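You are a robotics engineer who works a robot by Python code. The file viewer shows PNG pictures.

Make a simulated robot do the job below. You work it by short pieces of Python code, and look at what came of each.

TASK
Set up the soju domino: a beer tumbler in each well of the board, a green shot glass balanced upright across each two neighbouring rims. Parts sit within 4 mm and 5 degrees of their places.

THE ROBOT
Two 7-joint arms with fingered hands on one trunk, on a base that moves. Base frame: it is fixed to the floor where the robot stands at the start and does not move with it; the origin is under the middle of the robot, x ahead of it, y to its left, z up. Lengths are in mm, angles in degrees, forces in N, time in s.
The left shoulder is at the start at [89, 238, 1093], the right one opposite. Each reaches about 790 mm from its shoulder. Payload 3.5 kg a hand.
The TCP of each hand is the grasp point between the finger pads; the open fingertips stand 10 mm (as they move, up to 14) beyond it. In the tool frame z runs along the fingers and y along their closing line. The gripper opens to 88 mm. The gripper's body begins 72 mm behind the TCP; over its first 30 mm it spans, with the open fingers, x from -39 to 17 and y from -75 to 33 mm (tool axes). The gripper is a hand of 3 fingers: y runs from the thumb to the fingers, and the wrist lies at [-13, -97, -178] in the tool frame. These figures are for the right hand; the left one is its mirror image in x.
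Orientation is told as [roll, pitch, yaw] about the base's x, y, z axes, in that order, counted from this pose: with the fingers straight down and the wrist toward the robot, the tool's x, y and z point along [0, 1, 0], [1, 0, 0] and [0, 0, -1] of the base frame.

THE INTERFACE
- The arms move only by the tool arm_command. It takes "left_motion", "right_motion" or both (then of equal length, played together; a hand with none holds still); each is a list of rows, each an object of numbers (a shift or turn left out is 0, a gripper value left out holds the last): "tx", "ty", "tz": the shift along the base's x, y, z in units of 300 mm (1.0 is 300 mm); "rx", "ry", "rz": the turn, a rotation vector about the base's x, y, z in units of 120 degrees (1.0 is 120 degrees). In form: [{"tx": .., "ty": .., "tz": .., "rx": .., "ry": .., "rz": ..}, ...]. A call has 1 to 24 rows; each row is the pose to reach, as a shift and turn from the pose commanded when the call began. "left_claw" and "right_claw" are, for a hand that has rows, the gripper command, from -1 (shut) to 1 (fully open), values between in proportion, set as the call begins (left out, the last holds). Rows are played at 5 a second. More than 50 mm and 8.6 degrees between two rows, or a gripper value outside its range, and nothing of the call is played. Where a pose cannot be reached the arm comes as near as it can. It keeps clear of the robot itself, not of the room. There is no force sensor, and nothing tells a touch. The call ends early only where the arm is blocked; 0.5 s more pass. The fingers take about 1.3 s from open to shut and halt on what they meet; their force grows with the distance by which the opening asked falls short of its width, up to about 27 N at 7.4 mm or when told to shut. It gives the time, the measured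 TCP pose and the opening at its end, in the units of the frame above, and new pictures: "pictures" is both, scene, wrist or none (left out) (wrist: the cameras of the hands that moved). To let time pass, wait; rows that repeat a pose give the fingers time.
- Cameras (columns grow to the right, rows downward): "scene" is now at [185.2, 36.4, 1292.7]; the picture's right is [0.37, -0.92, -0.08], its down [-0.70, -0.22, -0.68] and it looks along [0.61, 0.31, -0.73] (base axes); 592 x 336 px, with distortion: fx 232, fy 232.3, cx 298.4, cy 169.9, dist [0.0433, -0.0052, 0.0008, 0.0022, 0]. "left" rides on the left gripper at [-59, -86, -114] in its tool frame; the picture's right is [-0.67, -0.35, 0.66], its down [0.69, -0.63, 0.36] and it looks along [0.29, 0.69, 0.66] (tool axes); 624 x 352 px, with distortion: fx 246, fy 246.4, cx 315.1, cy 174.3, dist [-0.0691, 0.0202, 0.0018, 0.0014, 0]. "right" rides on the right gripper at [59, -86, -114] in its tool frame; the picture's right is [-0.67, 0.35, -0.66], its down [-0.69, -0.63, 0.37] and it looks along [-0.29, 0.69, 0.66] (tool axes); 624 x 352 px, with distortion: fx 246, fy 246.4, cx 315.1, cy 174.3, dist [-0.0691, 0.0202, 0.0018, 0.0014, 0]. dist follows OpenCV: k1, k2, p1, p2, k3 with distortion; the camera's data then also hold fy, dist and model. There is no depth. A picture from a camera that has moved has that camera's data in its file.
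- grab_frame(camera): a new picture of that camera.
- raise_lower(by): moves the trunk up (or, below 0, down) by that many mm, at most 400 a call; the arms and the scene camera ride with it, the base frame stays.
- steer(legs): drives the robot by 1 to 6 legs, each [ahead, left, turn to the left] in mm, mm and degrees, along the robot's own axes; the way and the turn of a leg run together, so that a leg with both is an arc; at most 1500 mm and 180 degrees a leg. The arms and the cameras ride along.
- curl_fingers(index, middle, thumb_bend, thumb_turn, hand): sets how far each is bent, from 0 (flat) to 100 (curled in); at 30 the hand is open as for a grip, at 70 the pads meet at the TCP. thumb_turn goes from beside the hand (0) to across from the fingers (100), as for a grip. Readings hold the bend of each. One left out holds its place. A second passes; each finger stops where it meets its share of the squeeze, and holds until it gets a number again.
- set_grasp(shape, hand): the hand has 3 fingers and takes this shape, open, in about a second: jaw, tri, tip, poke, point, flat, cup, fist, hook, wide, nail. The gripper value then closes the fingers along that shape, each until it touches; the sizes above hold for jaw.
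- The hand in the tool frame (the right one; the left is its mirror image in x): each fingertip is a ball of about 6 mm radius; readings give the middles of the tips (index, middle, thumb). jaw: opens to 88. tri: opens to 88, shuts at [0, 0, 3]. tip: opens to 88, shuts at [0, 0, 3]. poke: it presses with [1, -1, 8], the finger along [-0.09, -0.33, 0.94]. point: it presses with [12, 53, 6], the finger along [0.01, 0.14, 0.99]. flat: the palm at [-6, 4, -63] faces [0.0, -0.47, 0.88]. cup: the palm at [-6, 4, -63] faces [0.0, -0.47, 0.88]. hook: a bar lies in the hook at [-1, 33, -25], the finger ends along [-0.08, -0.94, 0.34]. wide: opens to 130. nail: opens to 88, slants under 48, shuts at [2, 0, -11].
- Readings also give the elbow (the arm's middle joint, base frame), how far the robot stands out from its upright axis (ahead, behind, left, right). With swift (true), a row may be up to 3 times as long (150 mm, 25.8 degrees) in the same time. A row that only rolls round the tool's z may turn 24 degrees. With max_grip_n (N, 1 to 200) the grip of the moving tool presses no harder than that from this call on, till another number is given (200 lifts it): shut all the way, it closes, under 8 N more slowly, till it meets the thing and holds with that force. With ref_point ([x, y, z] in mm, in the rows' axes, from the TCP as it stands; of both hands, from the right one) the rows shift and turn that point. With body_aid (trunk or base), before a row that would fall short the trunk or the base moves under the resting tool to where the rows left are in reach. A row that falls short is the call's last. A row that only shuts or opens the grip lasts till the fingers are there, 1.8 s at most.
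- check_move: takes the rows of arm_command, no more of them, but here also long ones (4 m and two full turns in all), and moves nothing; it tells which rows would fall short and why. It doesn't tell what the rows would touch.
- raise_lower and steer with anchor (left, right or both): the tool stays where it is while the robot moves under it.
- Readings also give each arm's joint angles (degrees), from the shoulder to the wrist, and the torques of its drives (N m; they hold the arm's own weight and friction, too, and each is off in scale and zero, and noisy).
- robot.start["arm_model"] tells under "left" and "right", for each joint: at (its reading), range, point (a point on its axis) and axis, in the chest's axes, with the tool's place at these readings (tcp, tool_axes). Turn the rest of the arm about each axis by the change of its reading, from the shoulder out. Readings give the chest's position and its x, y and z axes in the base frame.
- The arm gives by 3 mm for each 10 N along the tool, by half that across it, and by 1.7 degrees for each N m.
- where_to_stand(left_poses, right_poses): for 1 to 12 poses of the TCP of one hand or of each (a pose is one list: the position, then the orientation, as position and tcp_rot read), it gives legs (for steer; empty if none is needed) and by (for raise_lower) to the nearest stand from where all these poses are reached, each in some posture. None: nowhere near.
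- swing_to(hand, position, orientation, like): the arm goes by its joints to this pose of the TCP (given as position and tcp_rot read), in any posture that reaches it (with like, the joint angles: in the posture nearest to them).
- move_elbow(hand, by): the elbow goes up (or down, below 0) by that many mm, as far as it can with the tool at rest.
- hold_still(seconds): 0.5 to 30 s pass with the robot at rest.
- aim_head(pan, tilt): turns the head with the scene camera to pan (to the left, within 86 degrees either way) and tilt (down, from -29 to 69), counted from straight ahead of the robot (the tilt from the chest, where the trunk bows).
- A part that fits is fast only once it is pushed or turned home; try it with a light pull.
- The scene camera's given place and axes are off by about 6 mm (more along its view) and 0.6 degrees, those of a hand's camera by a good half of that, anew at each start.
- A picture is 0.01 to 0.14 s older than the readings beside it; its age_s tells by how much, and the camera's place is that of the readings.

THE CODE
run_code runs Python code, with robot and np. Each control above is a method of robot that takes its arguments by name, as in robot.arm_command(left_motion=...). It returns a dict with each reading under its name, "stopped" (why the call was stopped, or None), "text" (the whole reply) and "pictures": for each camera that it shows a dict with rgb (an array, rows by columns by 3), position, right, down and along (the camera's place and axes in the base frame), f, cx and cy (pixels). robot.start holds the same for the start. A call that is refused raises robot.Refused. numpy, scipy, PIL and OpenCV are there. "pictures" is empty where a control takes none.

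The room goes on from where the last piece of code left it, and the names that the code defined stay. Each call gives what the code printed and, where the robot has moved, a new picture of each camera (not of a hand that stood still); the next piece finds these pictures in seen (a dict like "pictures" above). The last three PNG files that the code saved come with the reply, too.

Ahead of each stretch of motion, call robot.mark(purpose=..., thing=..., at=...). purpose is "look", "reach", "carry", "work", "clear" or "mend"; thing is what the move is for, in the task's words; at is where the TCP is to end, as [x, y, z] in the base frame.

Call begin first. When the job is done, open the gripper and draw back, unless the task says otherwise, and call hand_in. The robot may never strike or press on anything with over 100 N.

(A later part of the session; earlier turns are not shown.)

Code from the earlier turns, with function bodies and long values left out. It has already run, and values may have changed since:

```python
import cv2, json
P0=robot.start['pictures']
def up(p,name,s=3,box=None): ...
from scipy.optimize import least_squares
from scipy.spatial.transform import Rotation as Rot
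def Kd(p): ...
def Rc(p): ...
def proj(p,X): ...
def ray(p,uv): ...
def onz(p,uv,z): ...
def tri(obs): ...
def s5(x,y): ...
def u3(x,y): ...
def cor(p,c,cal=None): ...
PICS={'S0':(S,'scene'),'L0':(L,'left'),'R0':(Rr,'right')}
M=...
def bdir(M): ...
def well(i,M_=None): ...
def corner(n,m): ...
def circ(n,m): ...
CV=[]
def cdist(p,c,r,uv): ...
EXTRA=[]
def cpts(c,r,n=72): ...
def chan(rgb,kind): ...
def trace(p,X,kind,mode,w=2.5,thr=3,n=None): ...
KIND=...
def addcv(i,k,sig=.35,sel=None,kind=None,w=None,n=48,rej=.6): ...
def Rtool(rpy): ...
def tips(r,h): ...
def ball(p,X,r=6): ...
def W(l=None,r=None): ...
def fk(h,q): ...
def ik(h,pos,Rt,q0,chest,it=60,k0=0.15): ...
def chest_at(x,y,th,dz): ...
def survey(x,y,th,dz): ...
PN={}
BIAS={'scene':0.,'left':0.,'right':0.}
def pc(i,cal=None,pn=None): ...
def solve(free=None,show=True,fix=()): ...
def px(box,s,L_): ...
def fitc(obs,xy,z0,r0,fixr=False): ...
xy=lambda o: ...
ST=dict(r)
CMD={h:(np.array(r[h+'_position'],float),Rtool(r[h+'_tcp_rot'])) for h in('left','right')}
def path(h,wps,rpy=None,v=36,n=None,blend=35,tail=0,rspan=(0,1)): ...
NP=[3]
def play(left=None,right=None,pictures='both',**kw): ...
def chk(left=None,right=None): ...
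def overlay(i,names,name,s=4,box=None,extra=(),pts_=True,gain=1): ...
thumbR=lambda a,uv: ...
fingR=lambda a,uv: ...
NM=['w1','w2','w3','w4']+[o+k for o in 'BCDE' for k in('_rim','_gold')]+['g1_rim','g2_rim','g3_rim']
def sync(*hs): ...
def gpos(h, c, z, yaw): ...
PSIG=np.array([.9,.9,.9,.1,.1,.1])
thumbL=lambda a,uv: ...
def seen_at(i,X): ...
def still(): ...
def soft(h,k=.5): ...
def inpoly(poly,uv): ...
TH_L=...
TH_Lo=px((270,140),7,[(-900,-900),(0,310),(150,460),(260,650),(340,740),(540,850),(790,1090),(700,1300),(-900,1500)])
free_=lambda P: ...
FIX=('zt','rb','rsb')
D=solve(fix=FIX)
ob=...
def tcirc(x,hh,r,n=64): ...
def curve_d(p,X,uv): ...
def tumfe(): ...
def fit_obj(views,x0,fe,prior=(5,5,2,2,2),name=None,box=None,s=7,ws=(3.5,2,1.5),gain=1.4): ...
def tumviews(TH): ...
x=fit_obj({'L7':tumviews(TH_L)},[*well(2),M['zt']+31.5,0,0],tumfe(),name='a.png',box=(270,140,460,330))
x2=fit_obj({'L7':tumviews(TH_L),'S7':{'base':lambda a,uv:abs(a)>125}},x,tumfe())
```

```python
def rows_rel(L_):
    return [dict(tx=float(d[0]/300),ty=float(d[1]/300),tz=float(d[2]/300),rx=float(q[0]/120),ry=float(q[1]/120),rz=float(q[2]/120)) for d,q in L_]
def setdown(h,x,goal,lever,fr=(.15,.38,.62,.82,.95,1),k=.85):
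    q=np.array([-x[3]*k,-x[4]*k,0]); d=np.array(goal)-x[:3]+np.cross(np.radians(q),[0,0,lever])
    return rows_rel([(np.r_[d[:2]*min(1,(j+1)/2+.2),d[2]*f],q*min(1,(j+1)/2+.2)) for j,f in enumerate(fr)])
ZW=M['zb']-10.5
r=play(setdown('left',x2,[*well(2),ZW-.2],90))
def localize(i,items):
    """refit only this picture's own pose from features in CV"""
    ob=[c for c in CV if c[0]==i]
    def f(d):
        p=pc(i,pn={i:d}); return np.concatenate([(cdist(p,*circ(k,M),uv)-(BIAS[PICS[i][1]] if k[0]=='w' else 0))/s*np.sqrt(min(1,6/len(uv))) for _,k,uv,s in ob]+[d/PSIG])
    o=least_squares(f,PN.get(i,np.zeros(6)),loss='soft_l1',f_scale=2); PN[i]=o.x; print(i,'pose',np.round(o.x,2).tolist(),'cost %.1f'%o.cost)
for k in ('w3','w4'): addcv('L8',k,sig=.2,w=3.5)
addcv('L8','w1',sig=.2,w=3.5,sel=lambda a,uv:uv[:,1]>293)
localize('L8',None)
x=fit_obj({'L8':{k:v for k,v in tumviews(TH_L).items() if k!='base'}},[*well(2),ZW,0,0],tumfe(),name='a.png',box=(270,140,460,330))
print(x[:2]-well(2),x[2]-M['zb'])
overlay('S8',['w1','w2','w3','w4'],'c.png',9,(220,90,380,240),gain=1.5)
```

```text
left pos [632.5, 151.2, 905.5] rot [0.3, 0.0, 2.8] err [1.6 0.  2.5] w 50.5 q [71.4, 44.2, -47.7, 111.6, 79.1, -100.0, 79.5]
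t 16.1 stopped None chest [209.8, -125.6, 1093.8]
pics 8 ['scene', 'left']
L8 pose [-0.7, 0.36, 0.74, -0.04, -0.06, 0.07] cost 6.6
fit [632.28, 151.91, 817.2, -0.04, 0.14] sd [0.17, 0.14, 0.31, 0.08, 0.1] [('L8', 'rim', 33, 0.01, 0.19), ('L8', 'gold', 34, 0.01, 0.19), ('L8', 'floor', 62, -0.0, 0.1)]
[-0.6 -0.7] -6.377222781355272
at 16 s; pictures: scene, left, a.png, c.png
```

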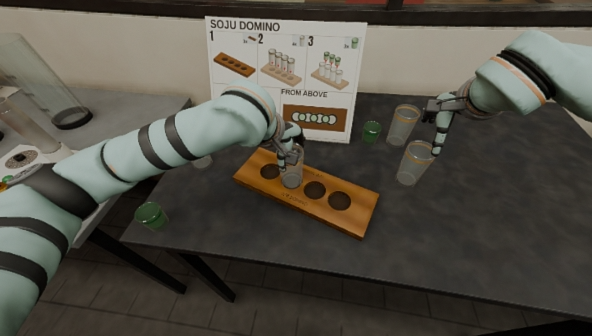

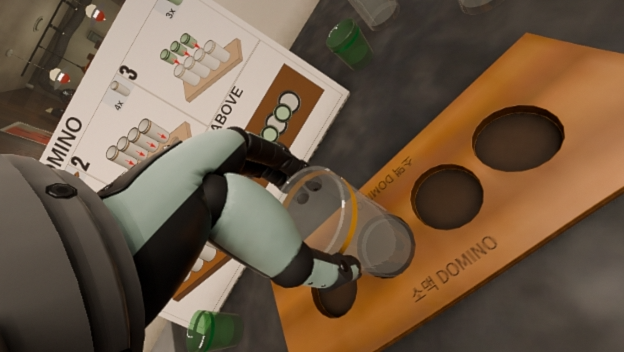

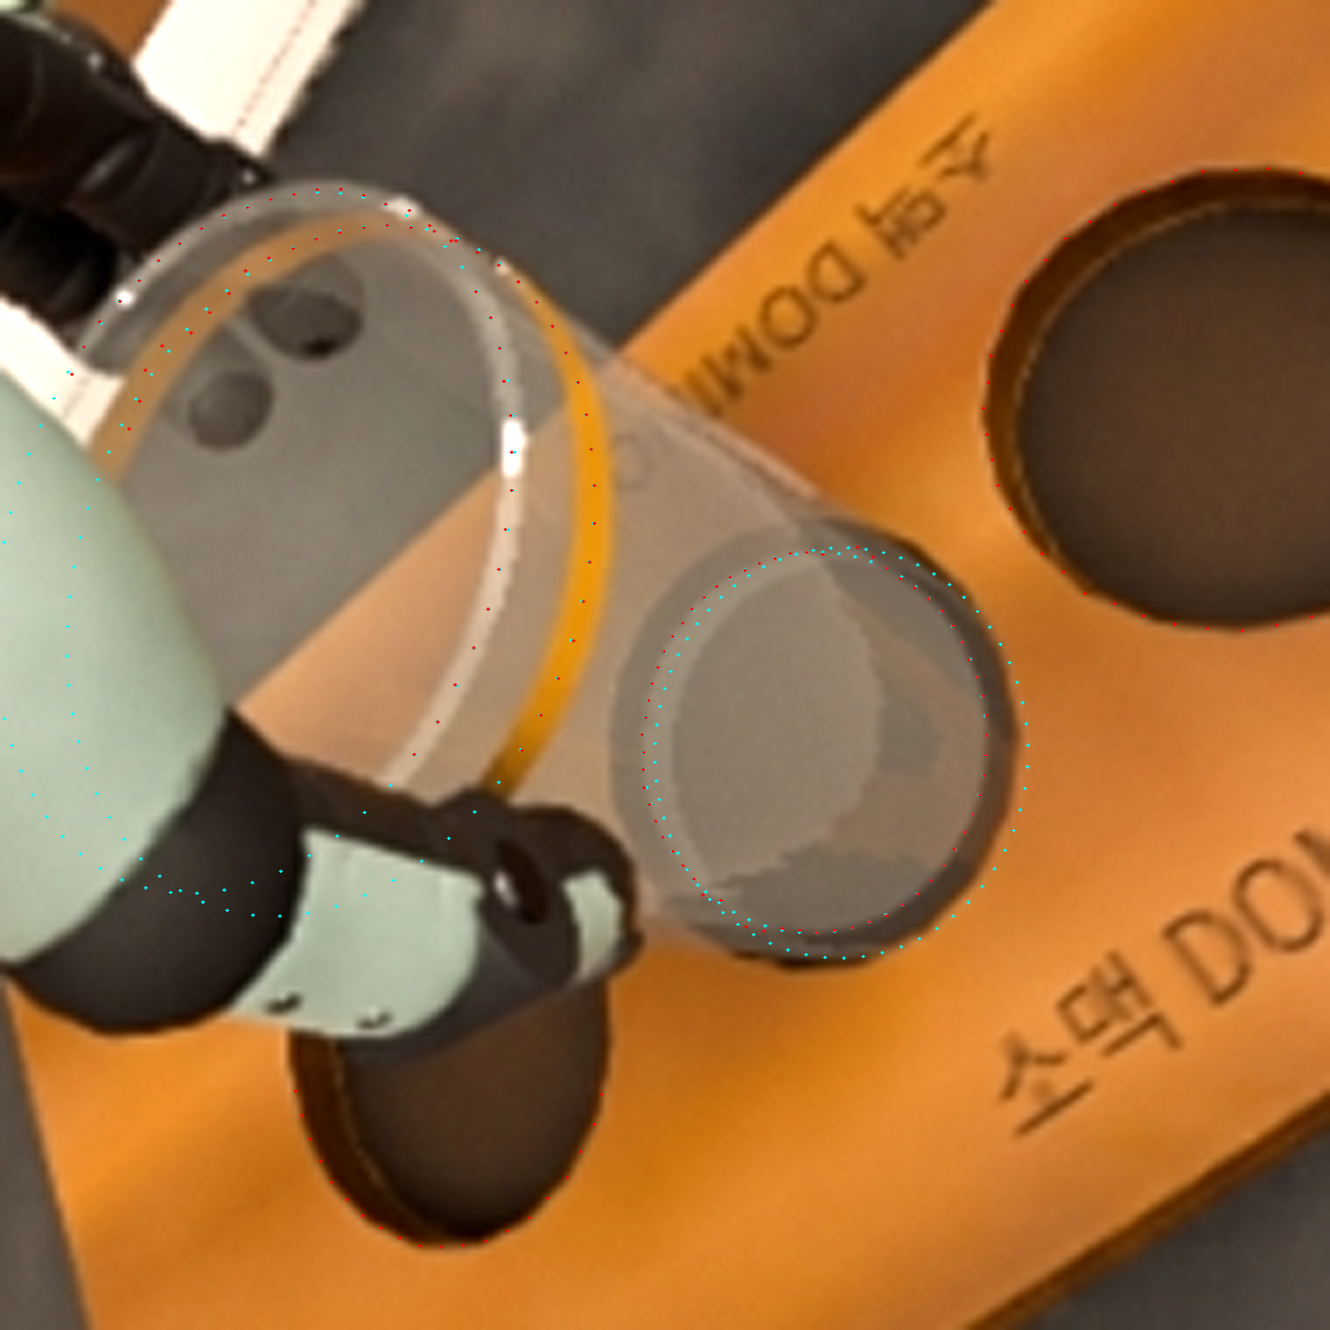

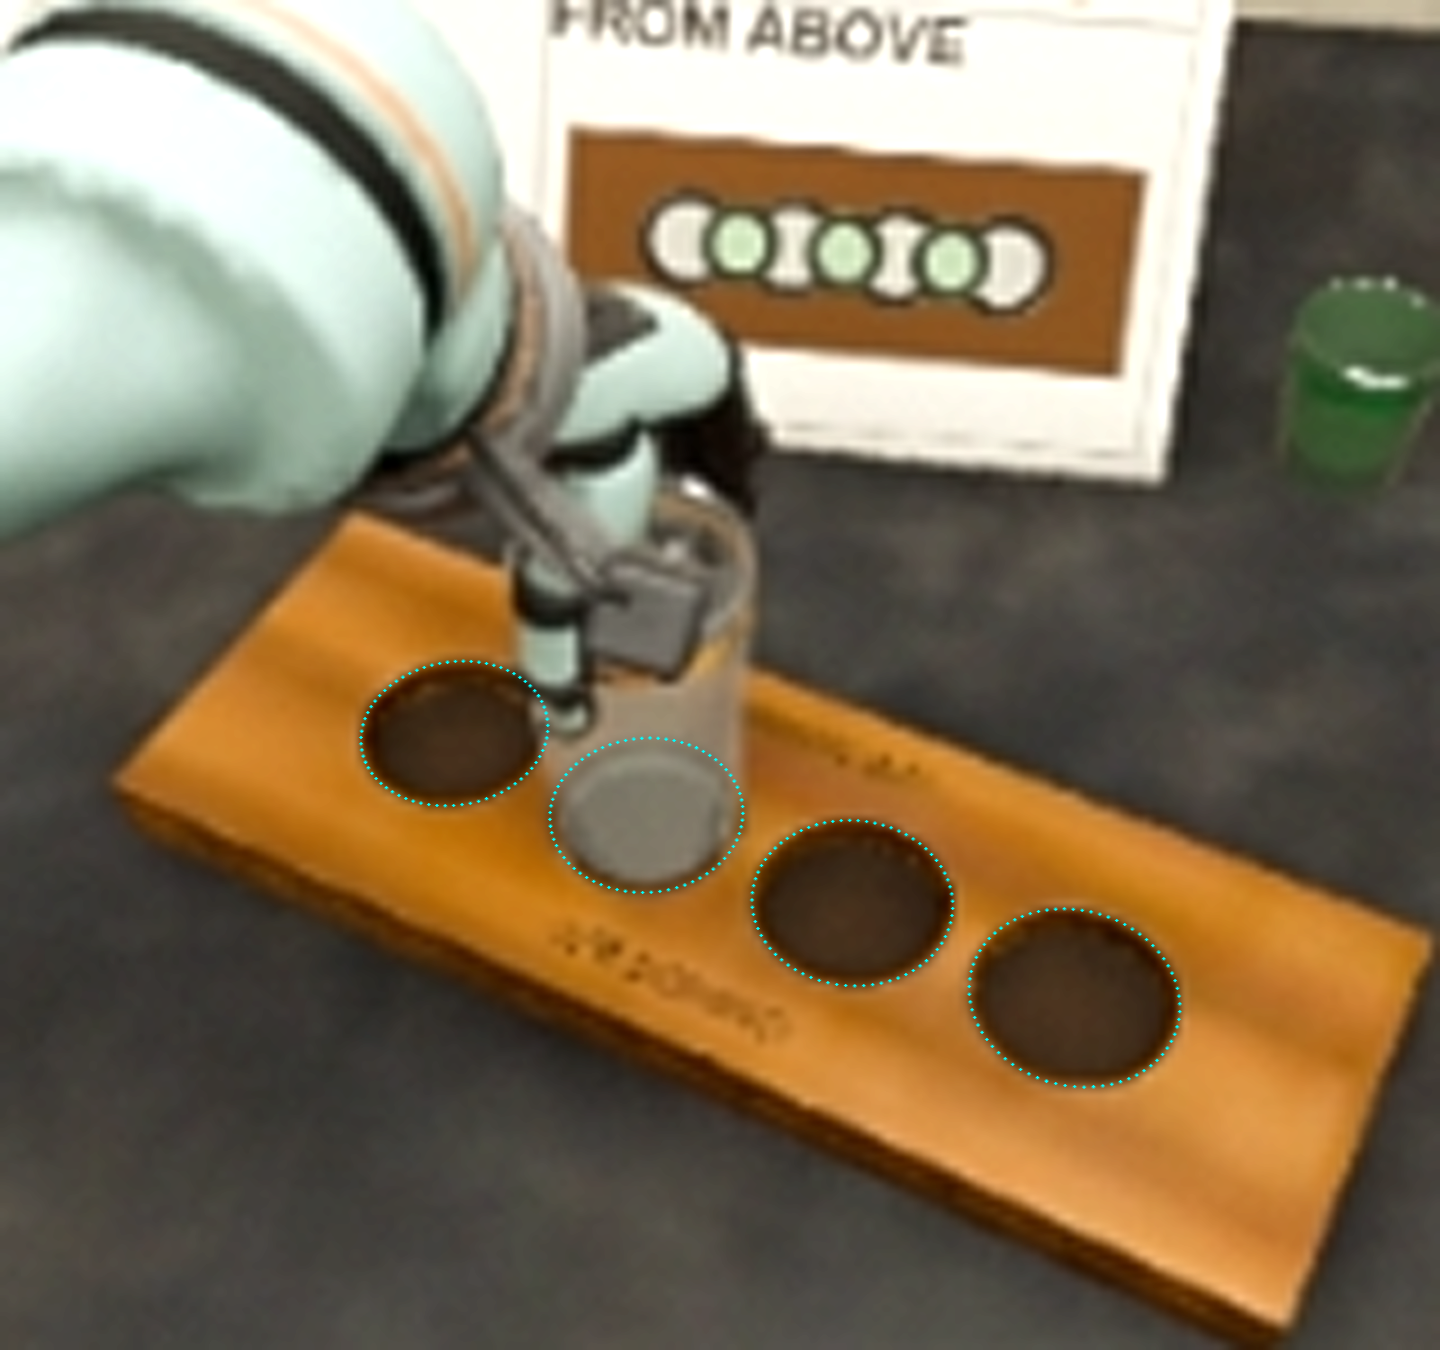

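```python
LOG=[]
print(ST['left_joint torques'])
def release_rows(up=46): return rows_rel([(np.array([0,0,z]),np.zeros(3)) for z in(0,0,3,12,28)])
p=CMD['left'][0]; soft('left',.3); p=CMD['left'][0]
tB=gpos('left',xy('B'),932,3)
robot.mark(purpose='clear',thing='beer tumbler',at=[float(p[0]),float(p[1]),952.])
rows=still()*2+path('left',[[*p[:2],958],[*tB[:2],958],tB],[0,0,3],v=36,blend=22)
r=play(rows[:2],left_claw=1,pictures='none'); print(r['left_joint torques'])
robot.mark(purpose='reach',thing='beer tumbler',at=gpos('left',xy('B'),893,3).tolist())
r=play(rows[2:]); LOG.append(r); n=NP[0]-1
M['dz']=12.6
for k in(1,2,3,4): M['P%dx'%k],M['P%dy'%k]=well(k)
overlay('L%d'%n,['w1','B_rim','B_gold','B_floor','g2_rim','P2_rim','P2_gold'],'a.png',4,(230,20,624,352),gain=1.5)
overlay('S%d'%n,['w1','w2','w3','w4','P2_rim','P2_gold','C_gold','D_gold','g3_rim'],'c.png',6,(200,90,450,250),gain=1.5)
```

```text
[9.99, 3.29, 4.4, 0.32, -0.09, -0.19, 0.04]
left pos [632.2, 150.5, 903.1] rot [0.3, 0.1, 3.0] err [ 0.8 -0.7 -0.6] w 86.0 q [70.1, 43.3, -46.9, 111.4, 78.3, -100.6, 79.0]
t 17.8 stopped None chest [209.4, -126.7, 1095.6]
[12.37, 3.4, 6.35, 1.67, -0.21, 0.12, 0.12]
left pos [572.2, 404.2, 932.3] rot [0.1, 0.2, 3.2] err [0.9 1.  0.3] w 86.0 q [53.5, 66.9, -22.4, 95.7, 96.6, -85.7, 32.8]
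t 20.6 stopped None chest [208.9, -125.3, 1094.5]
pics 9 ['scene', 'left']
at 21 s; pictures: scene, left, a.png, c.png
```

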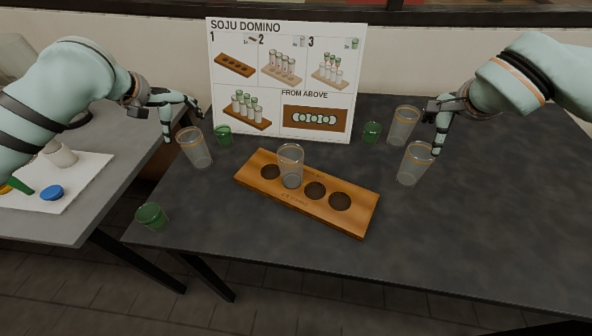

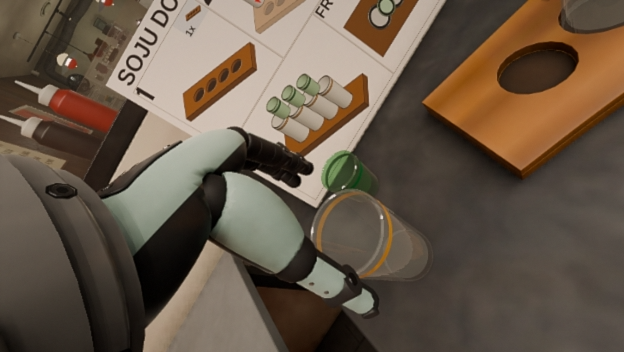

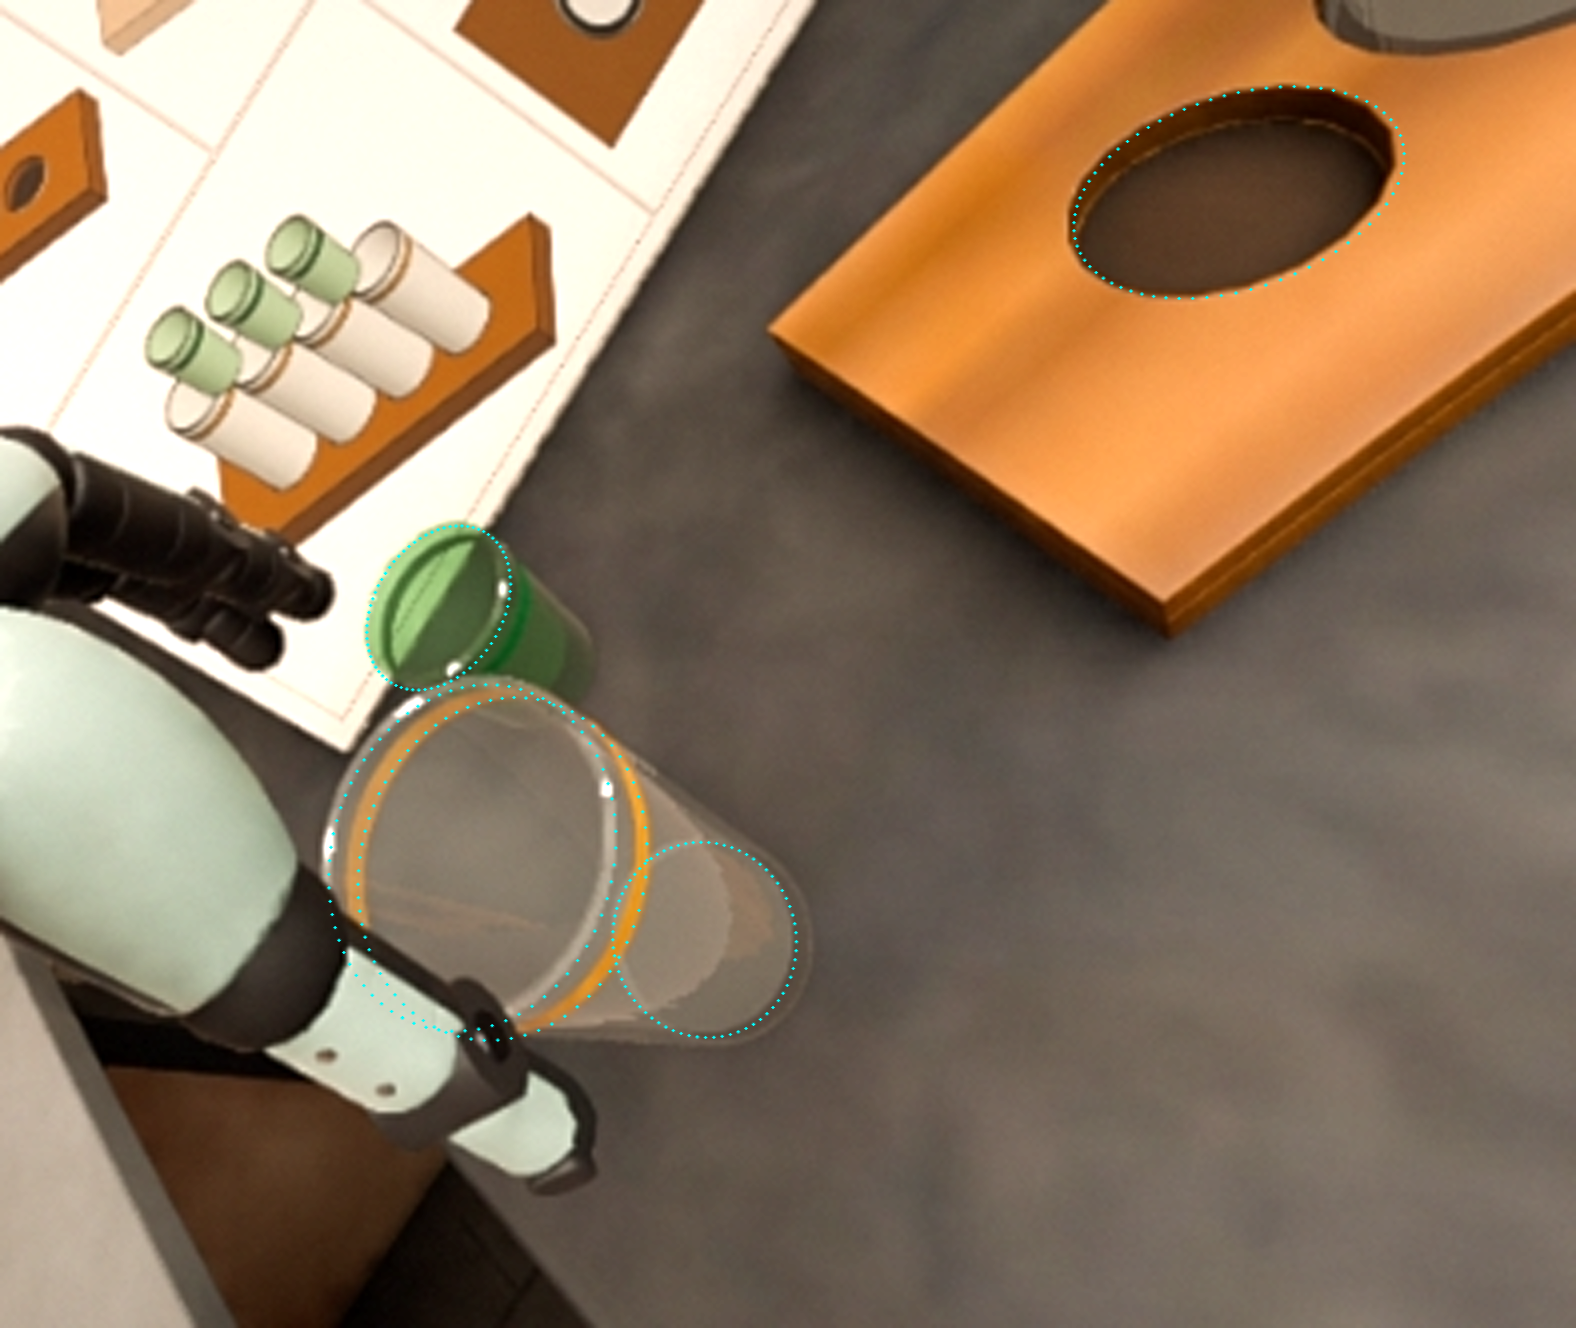

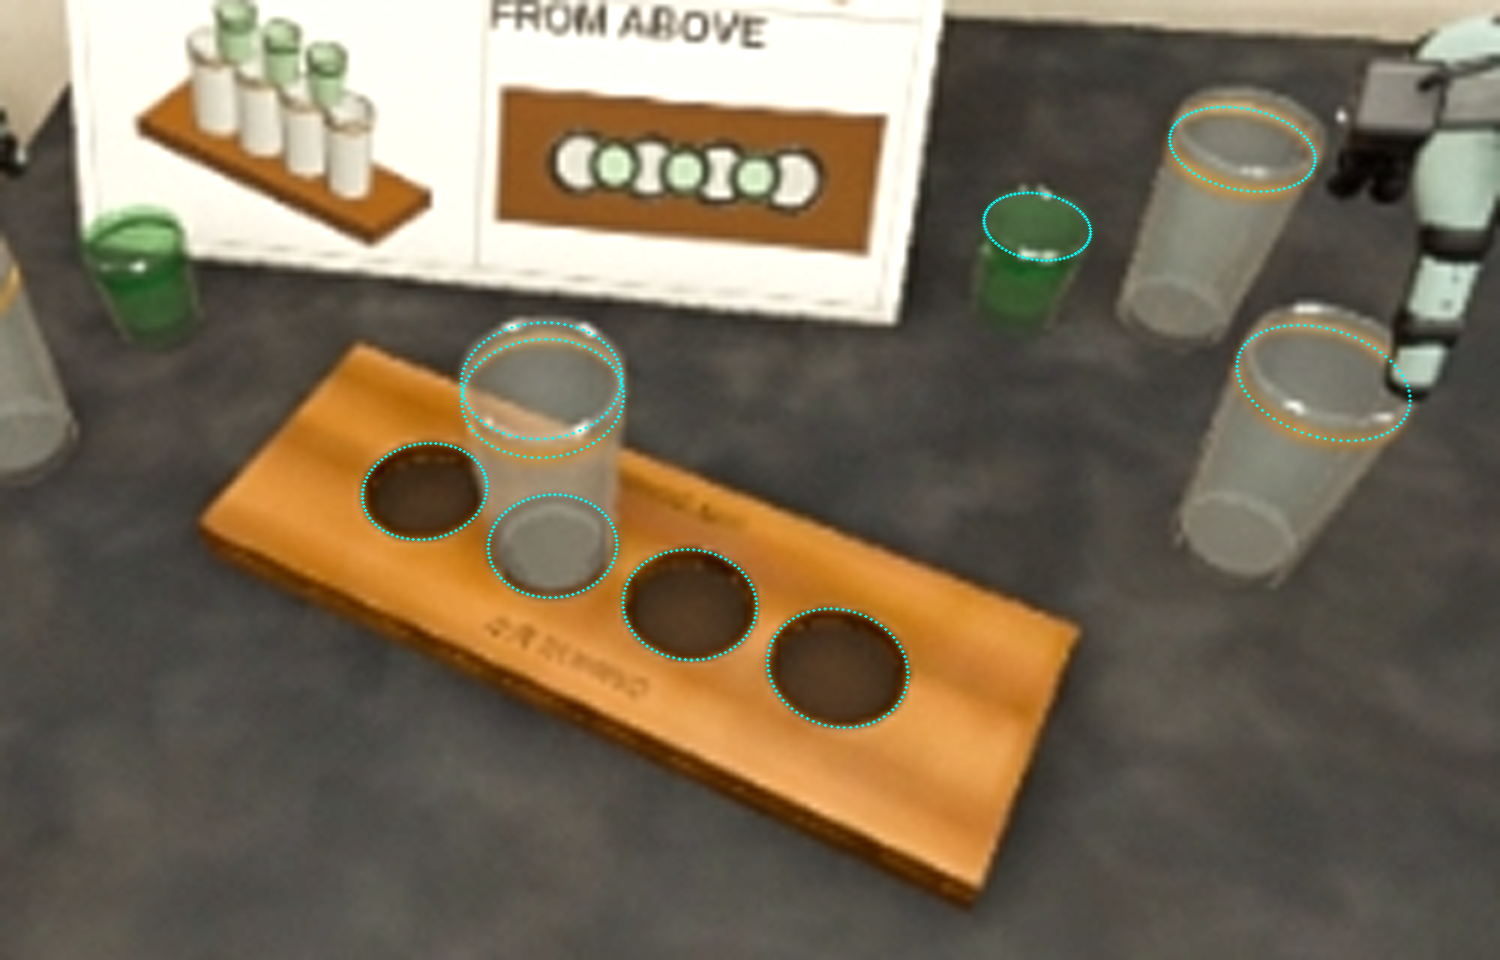

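```python
print(addcv('L9','B_rim',w=3.5,sel=free_(TH_Lo)),addcv('L9','B_gold',w=3.5,sel=free_(TH_Lo),sig=.3),addcv('L9','B_floor',w=2.5,sig=.3,sel=lambda a,uv:abs(a)>70),addcv('L9','w1',sig=.2,w=3.5),addcv('L9','g2_rim',sel=lambda a,uv:(abs(a)<95)&(uv[:,1]<188),sig=.4))
for k in('w3','w4'): addcv('S9',k,sig=.2)
print(addcv('S9','P2_gold',sig=.3,w=2),addcv('S9','B_gold',sig=.3,w=2))
EXTRA[:]=[lambda m,cal,ps:np.concatenate([(np.array([m['P%dx'%k],m['P%dy'%k]])-well(k,m))/1. for k in(1,2,3,4)])]
D=solve(fix=FIX);print([d for d in D if d[0][1:]=='9'],PN['L9'])
def toolof(i,h):
    p=PICS[i][0]; p0=P0[h]; Rt0=Rtool(robot.start[h+'_tcp_rot']); t0=np.array(robot.start[h+'_position'])
    Rt=Rc(p).T@Rc(p0)@Rt0; return p['position']-Rt@Rt0.T@(p0['position']-t0),Rt
def intool(i,h,X): t,Rt=toolof(i,h); return Rt.T@(seen_at(i,X)-t)
print('before closing',intool('L5','left',np.r_[xy('E'),M['zt']+88]),'held',intool('L7','left',tcirc(x2,88,1).mean(0)))
print('B now',intool('L9','left',np.r_[xy('B'),M['zt']+88]))
```

```text
(31, array([ 1.2,  0.1, -0. ])) (35, array([1.2, 0.2, 0.1])) (24, array([ 1.1,  0. , -0.1])) (48, array([ 1.4,  0.5, -0.1])) (23, array([ 1. , -0.3,  0.2]))
(42, array([0.4, 0.4, 0.2])) (45, array([ 0.1, -0.3, -0.1]))
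cost 153.5
bx 634.5±1.4, by 120.8±1.3, ba 2.6±0.1, sp 62.9±0.1, zb 823.1±2.0, rw 26.6±0.1, bl 169.0±0.5, bw 59.8±0.4, H 106.2±2.0, rt 28.8±0.1, hg 97.0±2.0, rg 29.4±0.1, h 50.5±2.0, rs 23.9±0.1, Ax 486.5±1.4, Ay 337.9±1.2, Bx 571.5±1.5, By 404.2±1.3, Cx 793.4±1.7, Cy -86.9±1.5, Dx 917.7±1.9, Dy -24.7±1.6, g1x 392.9±1.4, g1y 356.9±1.3, g2x 666.6±1.6, g2y 405.5±1.4, g3x 884.5±1.8, g3y 42.9±1.5, Ex 445.4±1.4, Ey 263.3±1.2, rf 22.4±0.1, hf 6.1±2.1, dz 13.2±1.2, P1x 630.1±1.7, P1y 215.0±1.6, P2x 632.9±1.6, P2y 152.4±1.4, P3x 635.9±1.7, P3y 89.4±1.6, P4x 638.8±1.8, P4y 26.6±1.6
scene [0.27, -2.46, 5.66, 0.53, 0.06, 0.02] [1.42, 1.55, 1.94, 0.08, 0.1, 0.1] 0.11
left [-0.31, -0.73, 2.47, 0.2, 0.12, -0.1] [1.44, 1.21, 1.79, 0.09, 0.08, 0.09] 0.12
right [0.09, 2.9, -4.01, 0.29, 0.15, 0.04] [1.46, 1.46, 1.89, 0.13, 0.1, 0.11] 0.34
[('L9', 'B_rim', 31, 0.01, 0.17), ('L9', 'B_gold', 35, -0.06, 0.12), ('L9', 'B_floor', 24, 0.01, 0.12), ('L9', 'w1', 48, -0.02, 0.17), ('L9', 'g2_rim', 23, -0.03, 0.14), ('S9', 'w3', 48, 0.0, 0.12), ('S9', 'w4', 48, 0.01, 0.09), ('S9', 'P2_gold', 42, -0.02, 0.13), ('S9', 'B_gold', 45, 0.02, 0.11)] [ 0.3  0.4 -0.7  0.   0.1  0. ]
before closing [ 1.  -0.2  4.5] held [1.3 0.5 4.2]
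B now [ 0.6 -0.9 42.9]
at 21 s; pictures: none, as the robot has not moved
```

```python
def renorm():
    d=6.6-M['hf']; M['zt']-=d
    for k in('hf','H','hg','h'): M[k]+=d
renorm()
def descend(h,i,X,want,fr=(.12,.45,.82,1),level=None):
    """shift so that model point X comes to tool coordinates want"""
    t,Rt=toolof(i,h); d=Rt@(intool(i,h,X)-np.array(want)); q=np.zeros(3)
    if level is not None: q=Rot.from_matrix(Rtool([0,0,level])@Rt.T).as_rotvec(degrees=True)*.6; q[2]=0
    d=seen_at(i,X)-Rot.from_rotvec(q,degrees=True).as_matrix()@Rt@np.array(want)-t
    print('shift',d,'turn',q)
    return rows_rel([(np.r_[d[:2]*min(1,.6*(j+1)),d[2]*f],q*min(1,.6*(j+1))) for j,f in enumerate(fr)])
r=play(descend('left','L9',circ('B_rim',M)[0],[1.3,.5,-15.5]),pictures='none')
r=play(still(),left_claw=-1,max_grip_n=12,pictures='wrist'); LOG.append(r)
print(r['left_fingertips'],r['left_bend'])
i='L%d'%(NP[0]-1)
x=fit_obj({i:{k:v for k,v in tumviews(TH_L).items() if k!='base'}},[*xy('B'),M['zt'],0,0],tumfe(),name='a.png',box=(270,140,460,330))
print(intool(i,'left',x[:3]))
```

```text
shift [ -1.4  -0.8 -40.2] turn [0. 0. 0.]
left pos [571.2, 403.0, 891.6] rot [0.2, 0.2, 3.2] err [ 1.2  0.6 -0.2] w 86.0 q [48.8, 64.9, -22.7, 96.0, 91.5, -80.7, 30.4]
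t 21.9 stopped None chest [208.9, -125.2, 1094.4]
left pos [571.1, 401.5, 891.4] rot [0.1, 0.2, 3.2] err [ 1.1 -0.9 -0.4] w 50.3 q [48.9, 64.8, -22.8, 95.9, 91.5, -80.8, 30.5]
t 23.8 stopped None chest [209.0, -125.2, 1094.4]
pics 10 ['left']
[[-4.9, 31.4, 4.3], [10.4, 32.4, 3.0], [0.4, -31.9, 2.1]] [47.0, 47.0, 48.0, 99.0]
fit [571.73, 404.05, 800.73, -0.21, 0.03] sd [0.17, 0.15, 0.32, 0.08, 0.11] [('L10', 'rim', 33, -0.0, 0.3), ('L10', 'gold', 34, 0.0, 0.2), ('L10', 'floor', 60, -0.0, 0.11)]
[ 2.2 -0.2 90.8]
at 24 s; pictures: scene, left, a.png
```

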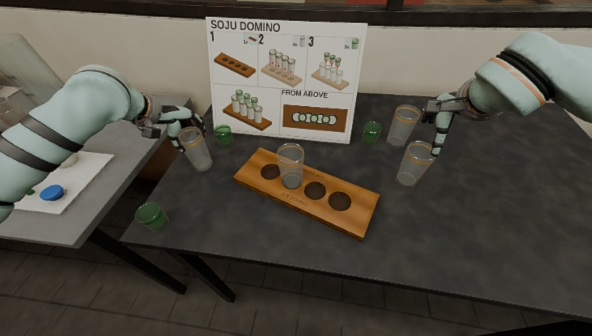

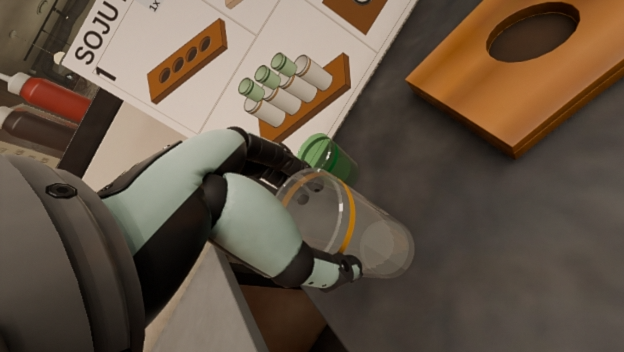

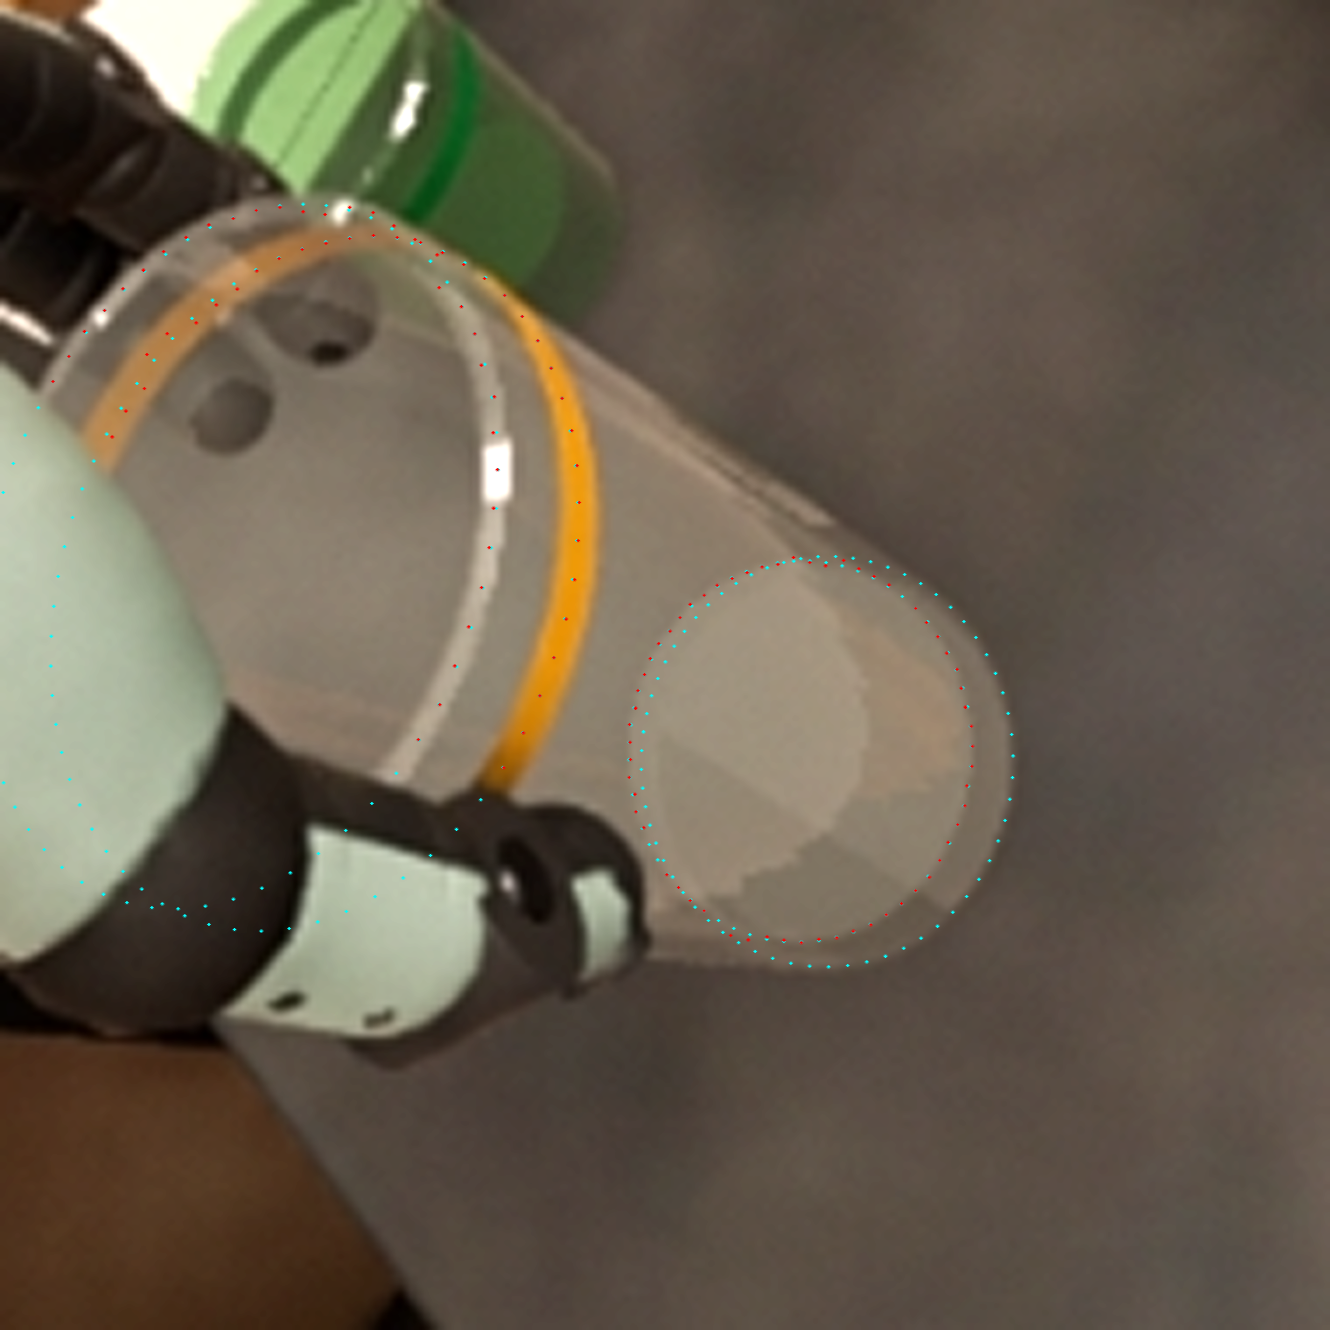

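```python
soft('left'); p=CMD['left'][0]; off=-(Rtool([0,0,3])@intool(i,'left',x[:3]))[:2]; print(off,p[:2]-xy('B'))
w=well(1)+off+[0,1.5]; ZG=p[2]
robot.mark(purpose='carry',thing='beer tumbler',at=[*(well(1)+off).tolist(),float(ZG+13.5)])
r=play(path('left',[[*p[:2],ZG+55],[*w,ZG+55],[*w,ZG+30]],[0,0,3],v=28,blend=28)); LOG.append(r); n=NP[0]-1; i='L%d'%n
for k in('w3','w4'): print(addcv(i,k,sig=.2,w=3.5,sel=lambda a,uv:abs(a)>=0),end='')
print(addcv(i,'w1',sig=.2,w=3.5,sel=lambda a,uv:abs(a)>100))
localize(i,None)
x=fit_obj({i:tumviews(TH_L)},[*(well(1)+[0,1.5]),M['zt']+30,0,0],tumfe(),name='a.png',box=(270,100,600,330),s=5)
print('offset',x[:2]-well(1),'foot above board',x[2]-M['zb'],intool(i,'left',x[:3]),r['left_joint torques'])
overlay('S%d'%n,['w1','w2','w3','w4','P2_gold'],'c.png',9,(220,90,380,240),gain=1.5)
```

```text
[ 0.4 -2.2] [-1.  -2.3]
left pos [631.4, 213.7, 920.6] rot [-0.2, 0.0, 2.8] err [ 0.9 -0.7 -1. ] w 49.9 q [67.7, 50.3, -40.5, 108.7, 83.2, -96.2, 67.9]
t 26.6 stopped None chest [209.9, -125.6, 1094.7]
pics 11 ['scene', 'left']
(47, array([-0.1,  0.3, -0. ]))(30, array([ 0. ,  0.4, -0. ]))(21, array([ 0. ,  0.3, -0.1]))
L11 pose [0.19, -0.36, -0.09, -0.02, 0.01, 0.02] cost 7.8
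fit [630.33, 216.67, 832.38, -0.46, 0.02] sd [0.12, 0.11, 0.28, 0.06, 0.11] [('L11', 'rim', 29, 0.01, 0.11), ('L11', 'gold', 34, -0.09, 0.2), ('L11', 'floor', 62, 0.09, 0.1), ('L11', 'base', 25, -0.01, 0.1)]
offset [0.2 1.6] foot above board 9.242720088052465 [ 2.4 -0.7 90.6] [12.67, 4.42, 7.1, 1.78, -0.22, 0.31, 0.08]
at 27 s; pictures: scene, left, a.png, c.png
```

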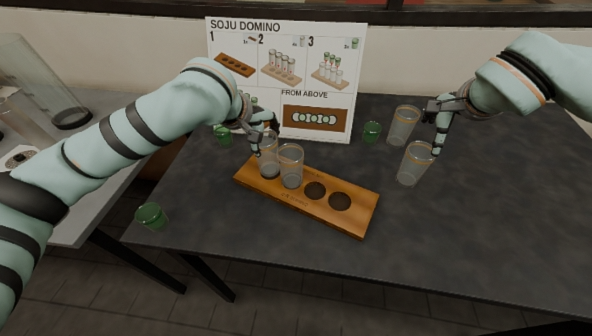

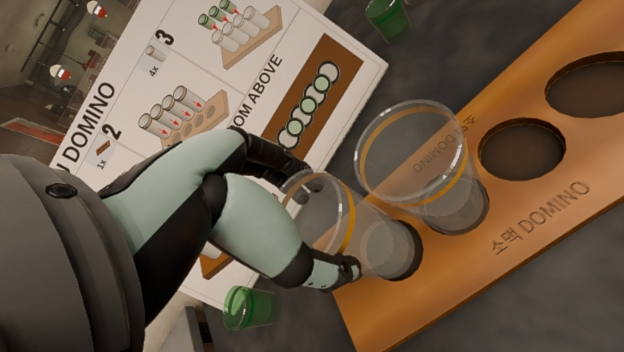

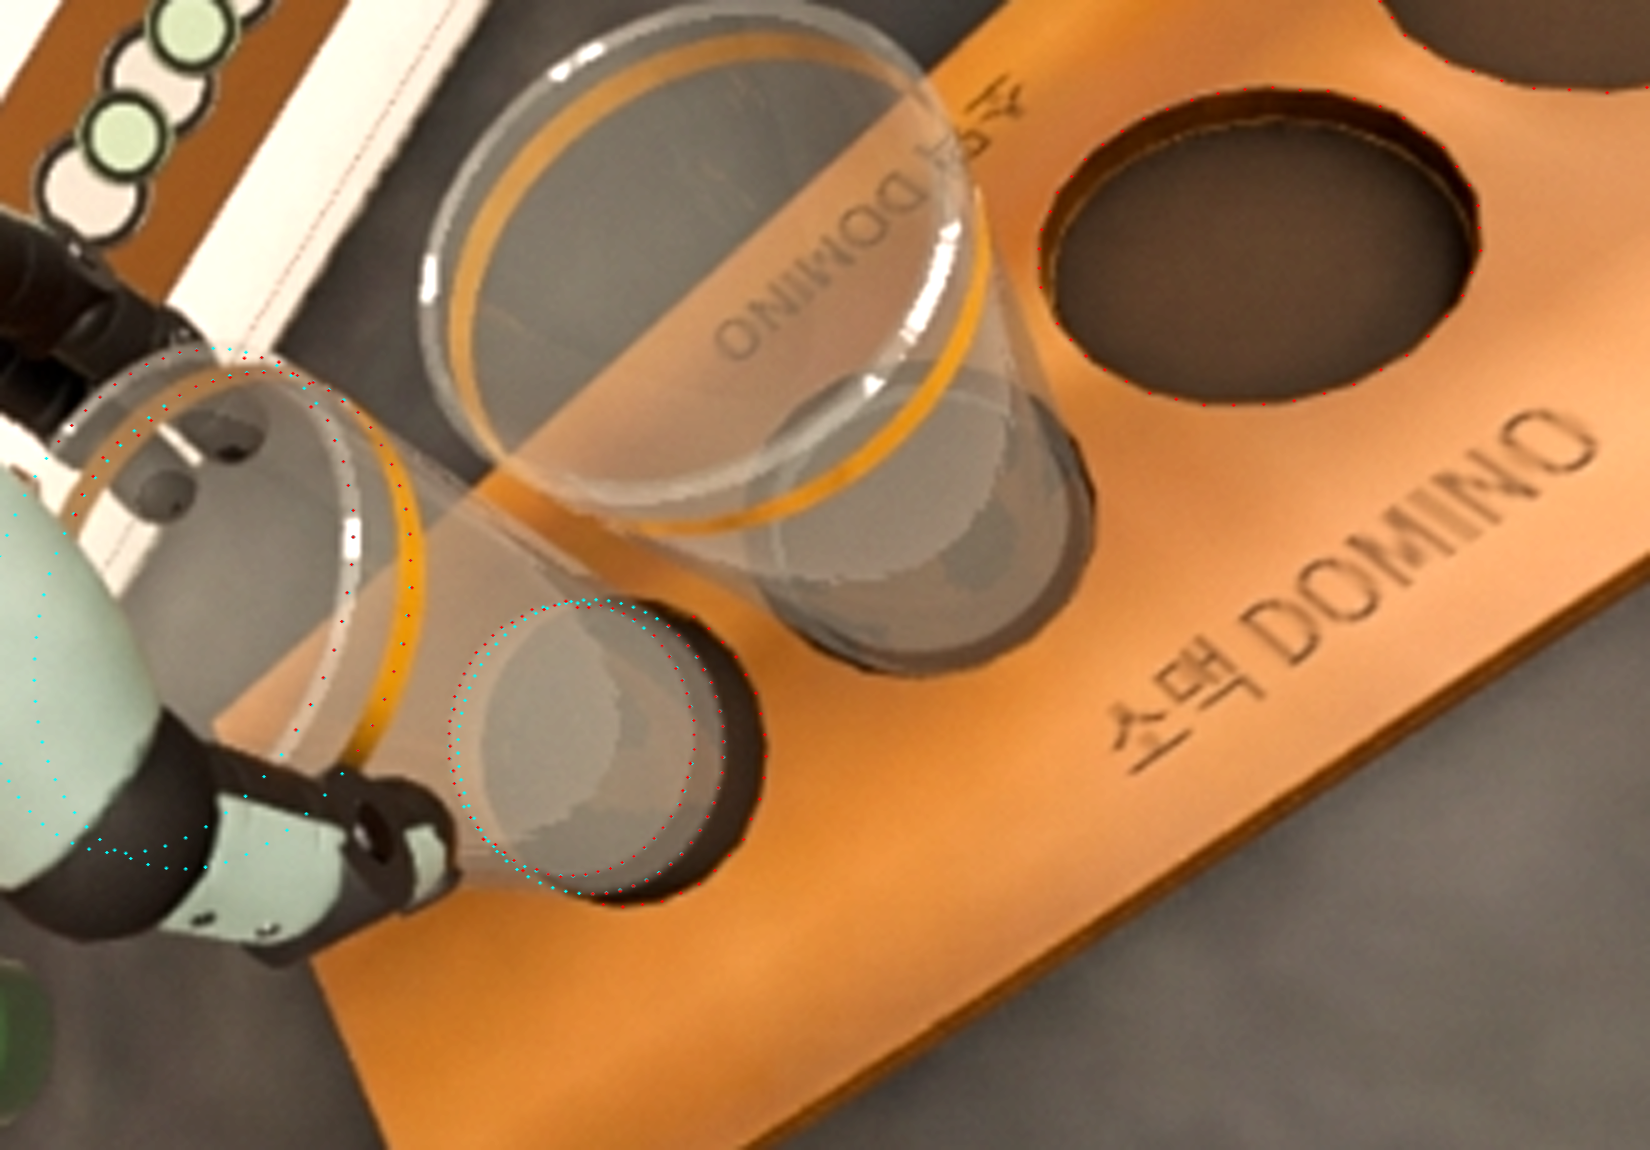

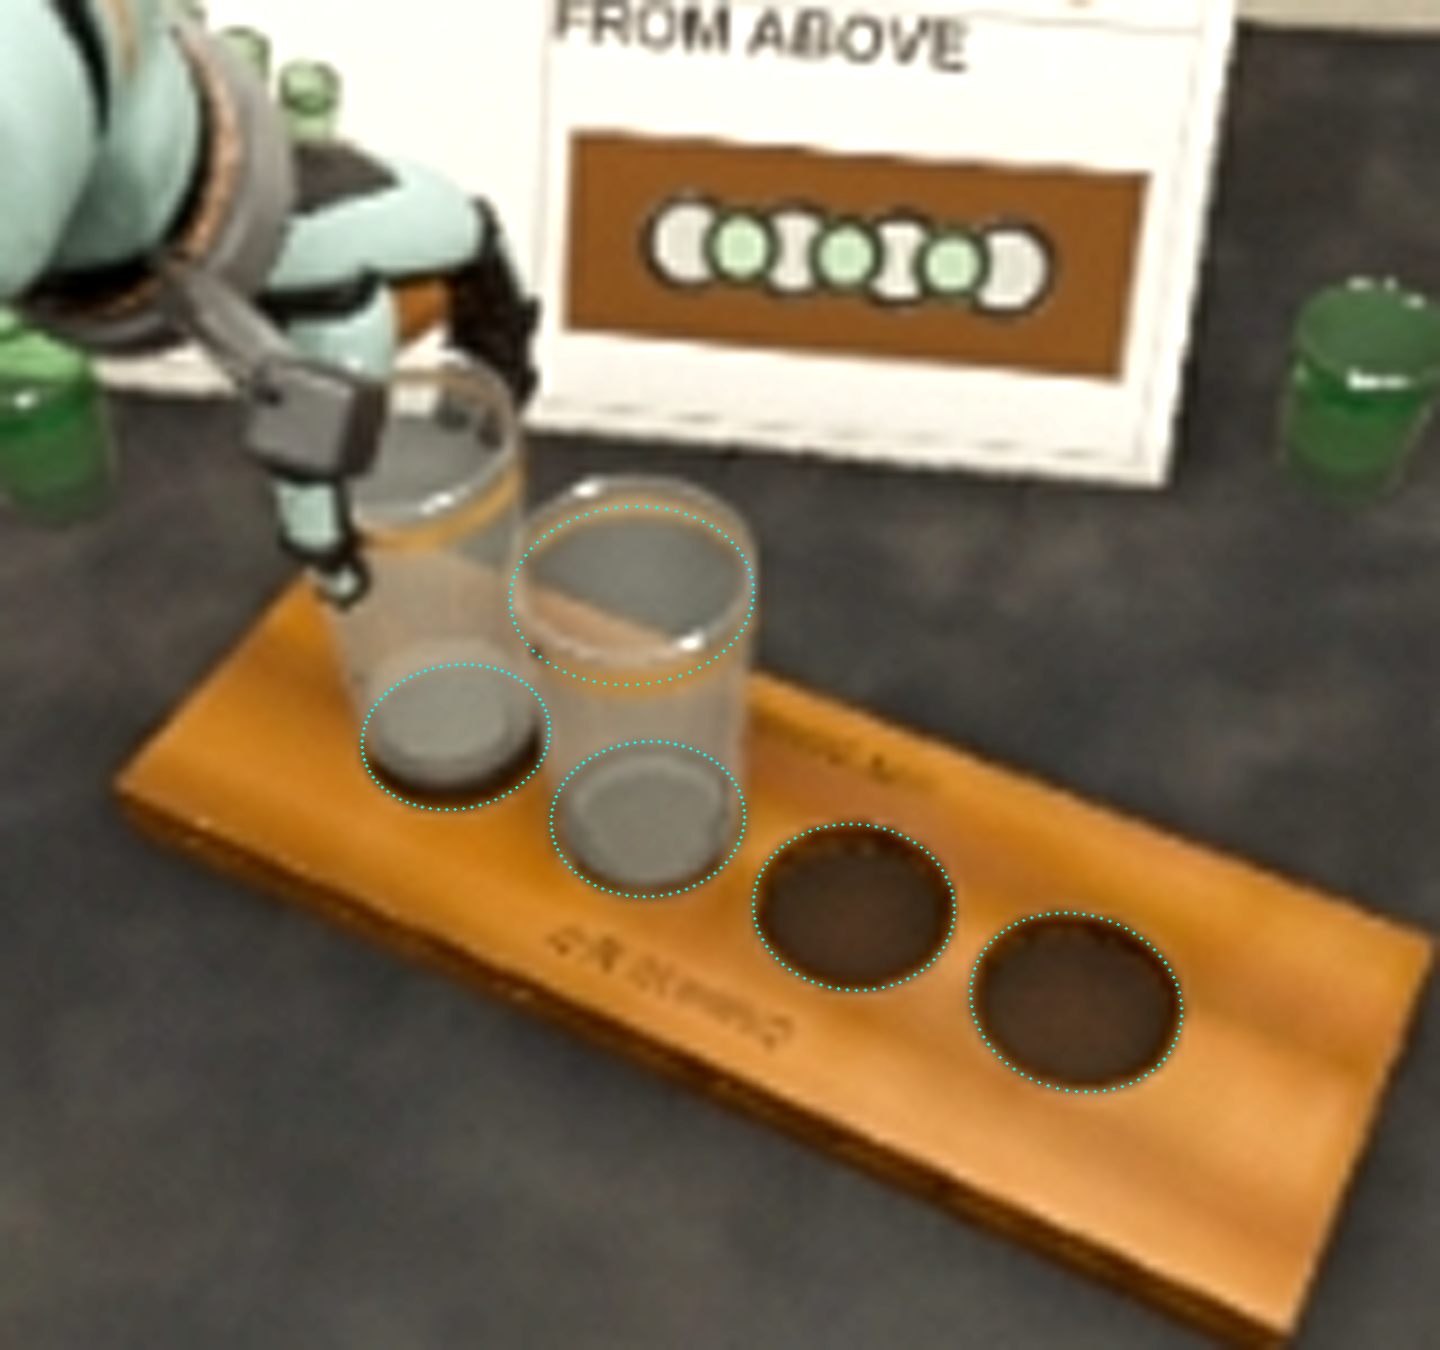

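```python
xp=fit_obj({i:{'rim':None,'gold':None,'floor':None}},[*well(2),M['zt']+13.2,0,0],tumfe(),prior=(3,3,3,.1,.1)); print(xp[:2]-well(2),xp[2]-M['zb'])
ZW=float(np.clip(xp[2],M['zb']-8.3,M['zb']-6.5))
r=play(setdown('left',x,[*(well(1)+[0,.2]),ZW-.7],90,fr=(.18,.45,.72,.92,1))); LOG.append(r); n=NP[0]-1; i='L%d'%n
for k in('w3','w4'): addcv(i,k,sig=.2,w=3.5)
localize(i,None)
x=fit_obj({i:{k:v for k,v in tumviews(TH_L).items() if k!='base'}},[*well(1),ZW,0,0],tumfe(),name='a.png',box=(270,80,600,330),s=5)
print('offset',x[:2]-well(1),'foot',x[2]-M['zb'],intool(i,'left',x[:3]),r['left_joint torques'])
```

```text
fit [632.34, 151.88, 816.94, 0.01, -0.03] sd [0.12, 0.09, 0.21, 0.06, 0.06] [('L11', 'rim', 64, 0.09, 0.3), ('L11', 'gold', 59, 0.09, 0.29), ('L11', 'floor', 54, -0.01, 0.11)]
[-0.7 -0.3] -6.204467823311916
left pos [630.7, 212.1, 905.5] rot [0.3, 0.0, 2.8] err [ 0.5 -0.2  0.4] w 49.9 q [66.1, 49.5, -41.3, 108.9, 80.2, -95.0, 67.6]
t 27.8 stopped None chest [210.0, -125.8, 1094.7]
pics 12 ['scene', 'left']
L12 pose [-0.54, -0.29, -0.74, 0.06, 0.05, 0.02] cost 7.2
fit [630.56, 215.18, 816.75, 0.02, -0.19] sd [0.17, 0.15, 0.32, 0.08, 0.12] [('L12', 'rim', 30, -0.0, 0.11), ('L12', 'gold', 34, 0.01, 0.2), ('L12', 'floor', 61, 0.02, 0.11)]
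offset [0.4 0.1] foot -6.39386801244018 [ 2.  -0.7 90.6] [12.65, 4.92, 6.88, 2.19, -0.31, 0.29, 0.1]
at 28 s; pictures: scene, left, a.png
```

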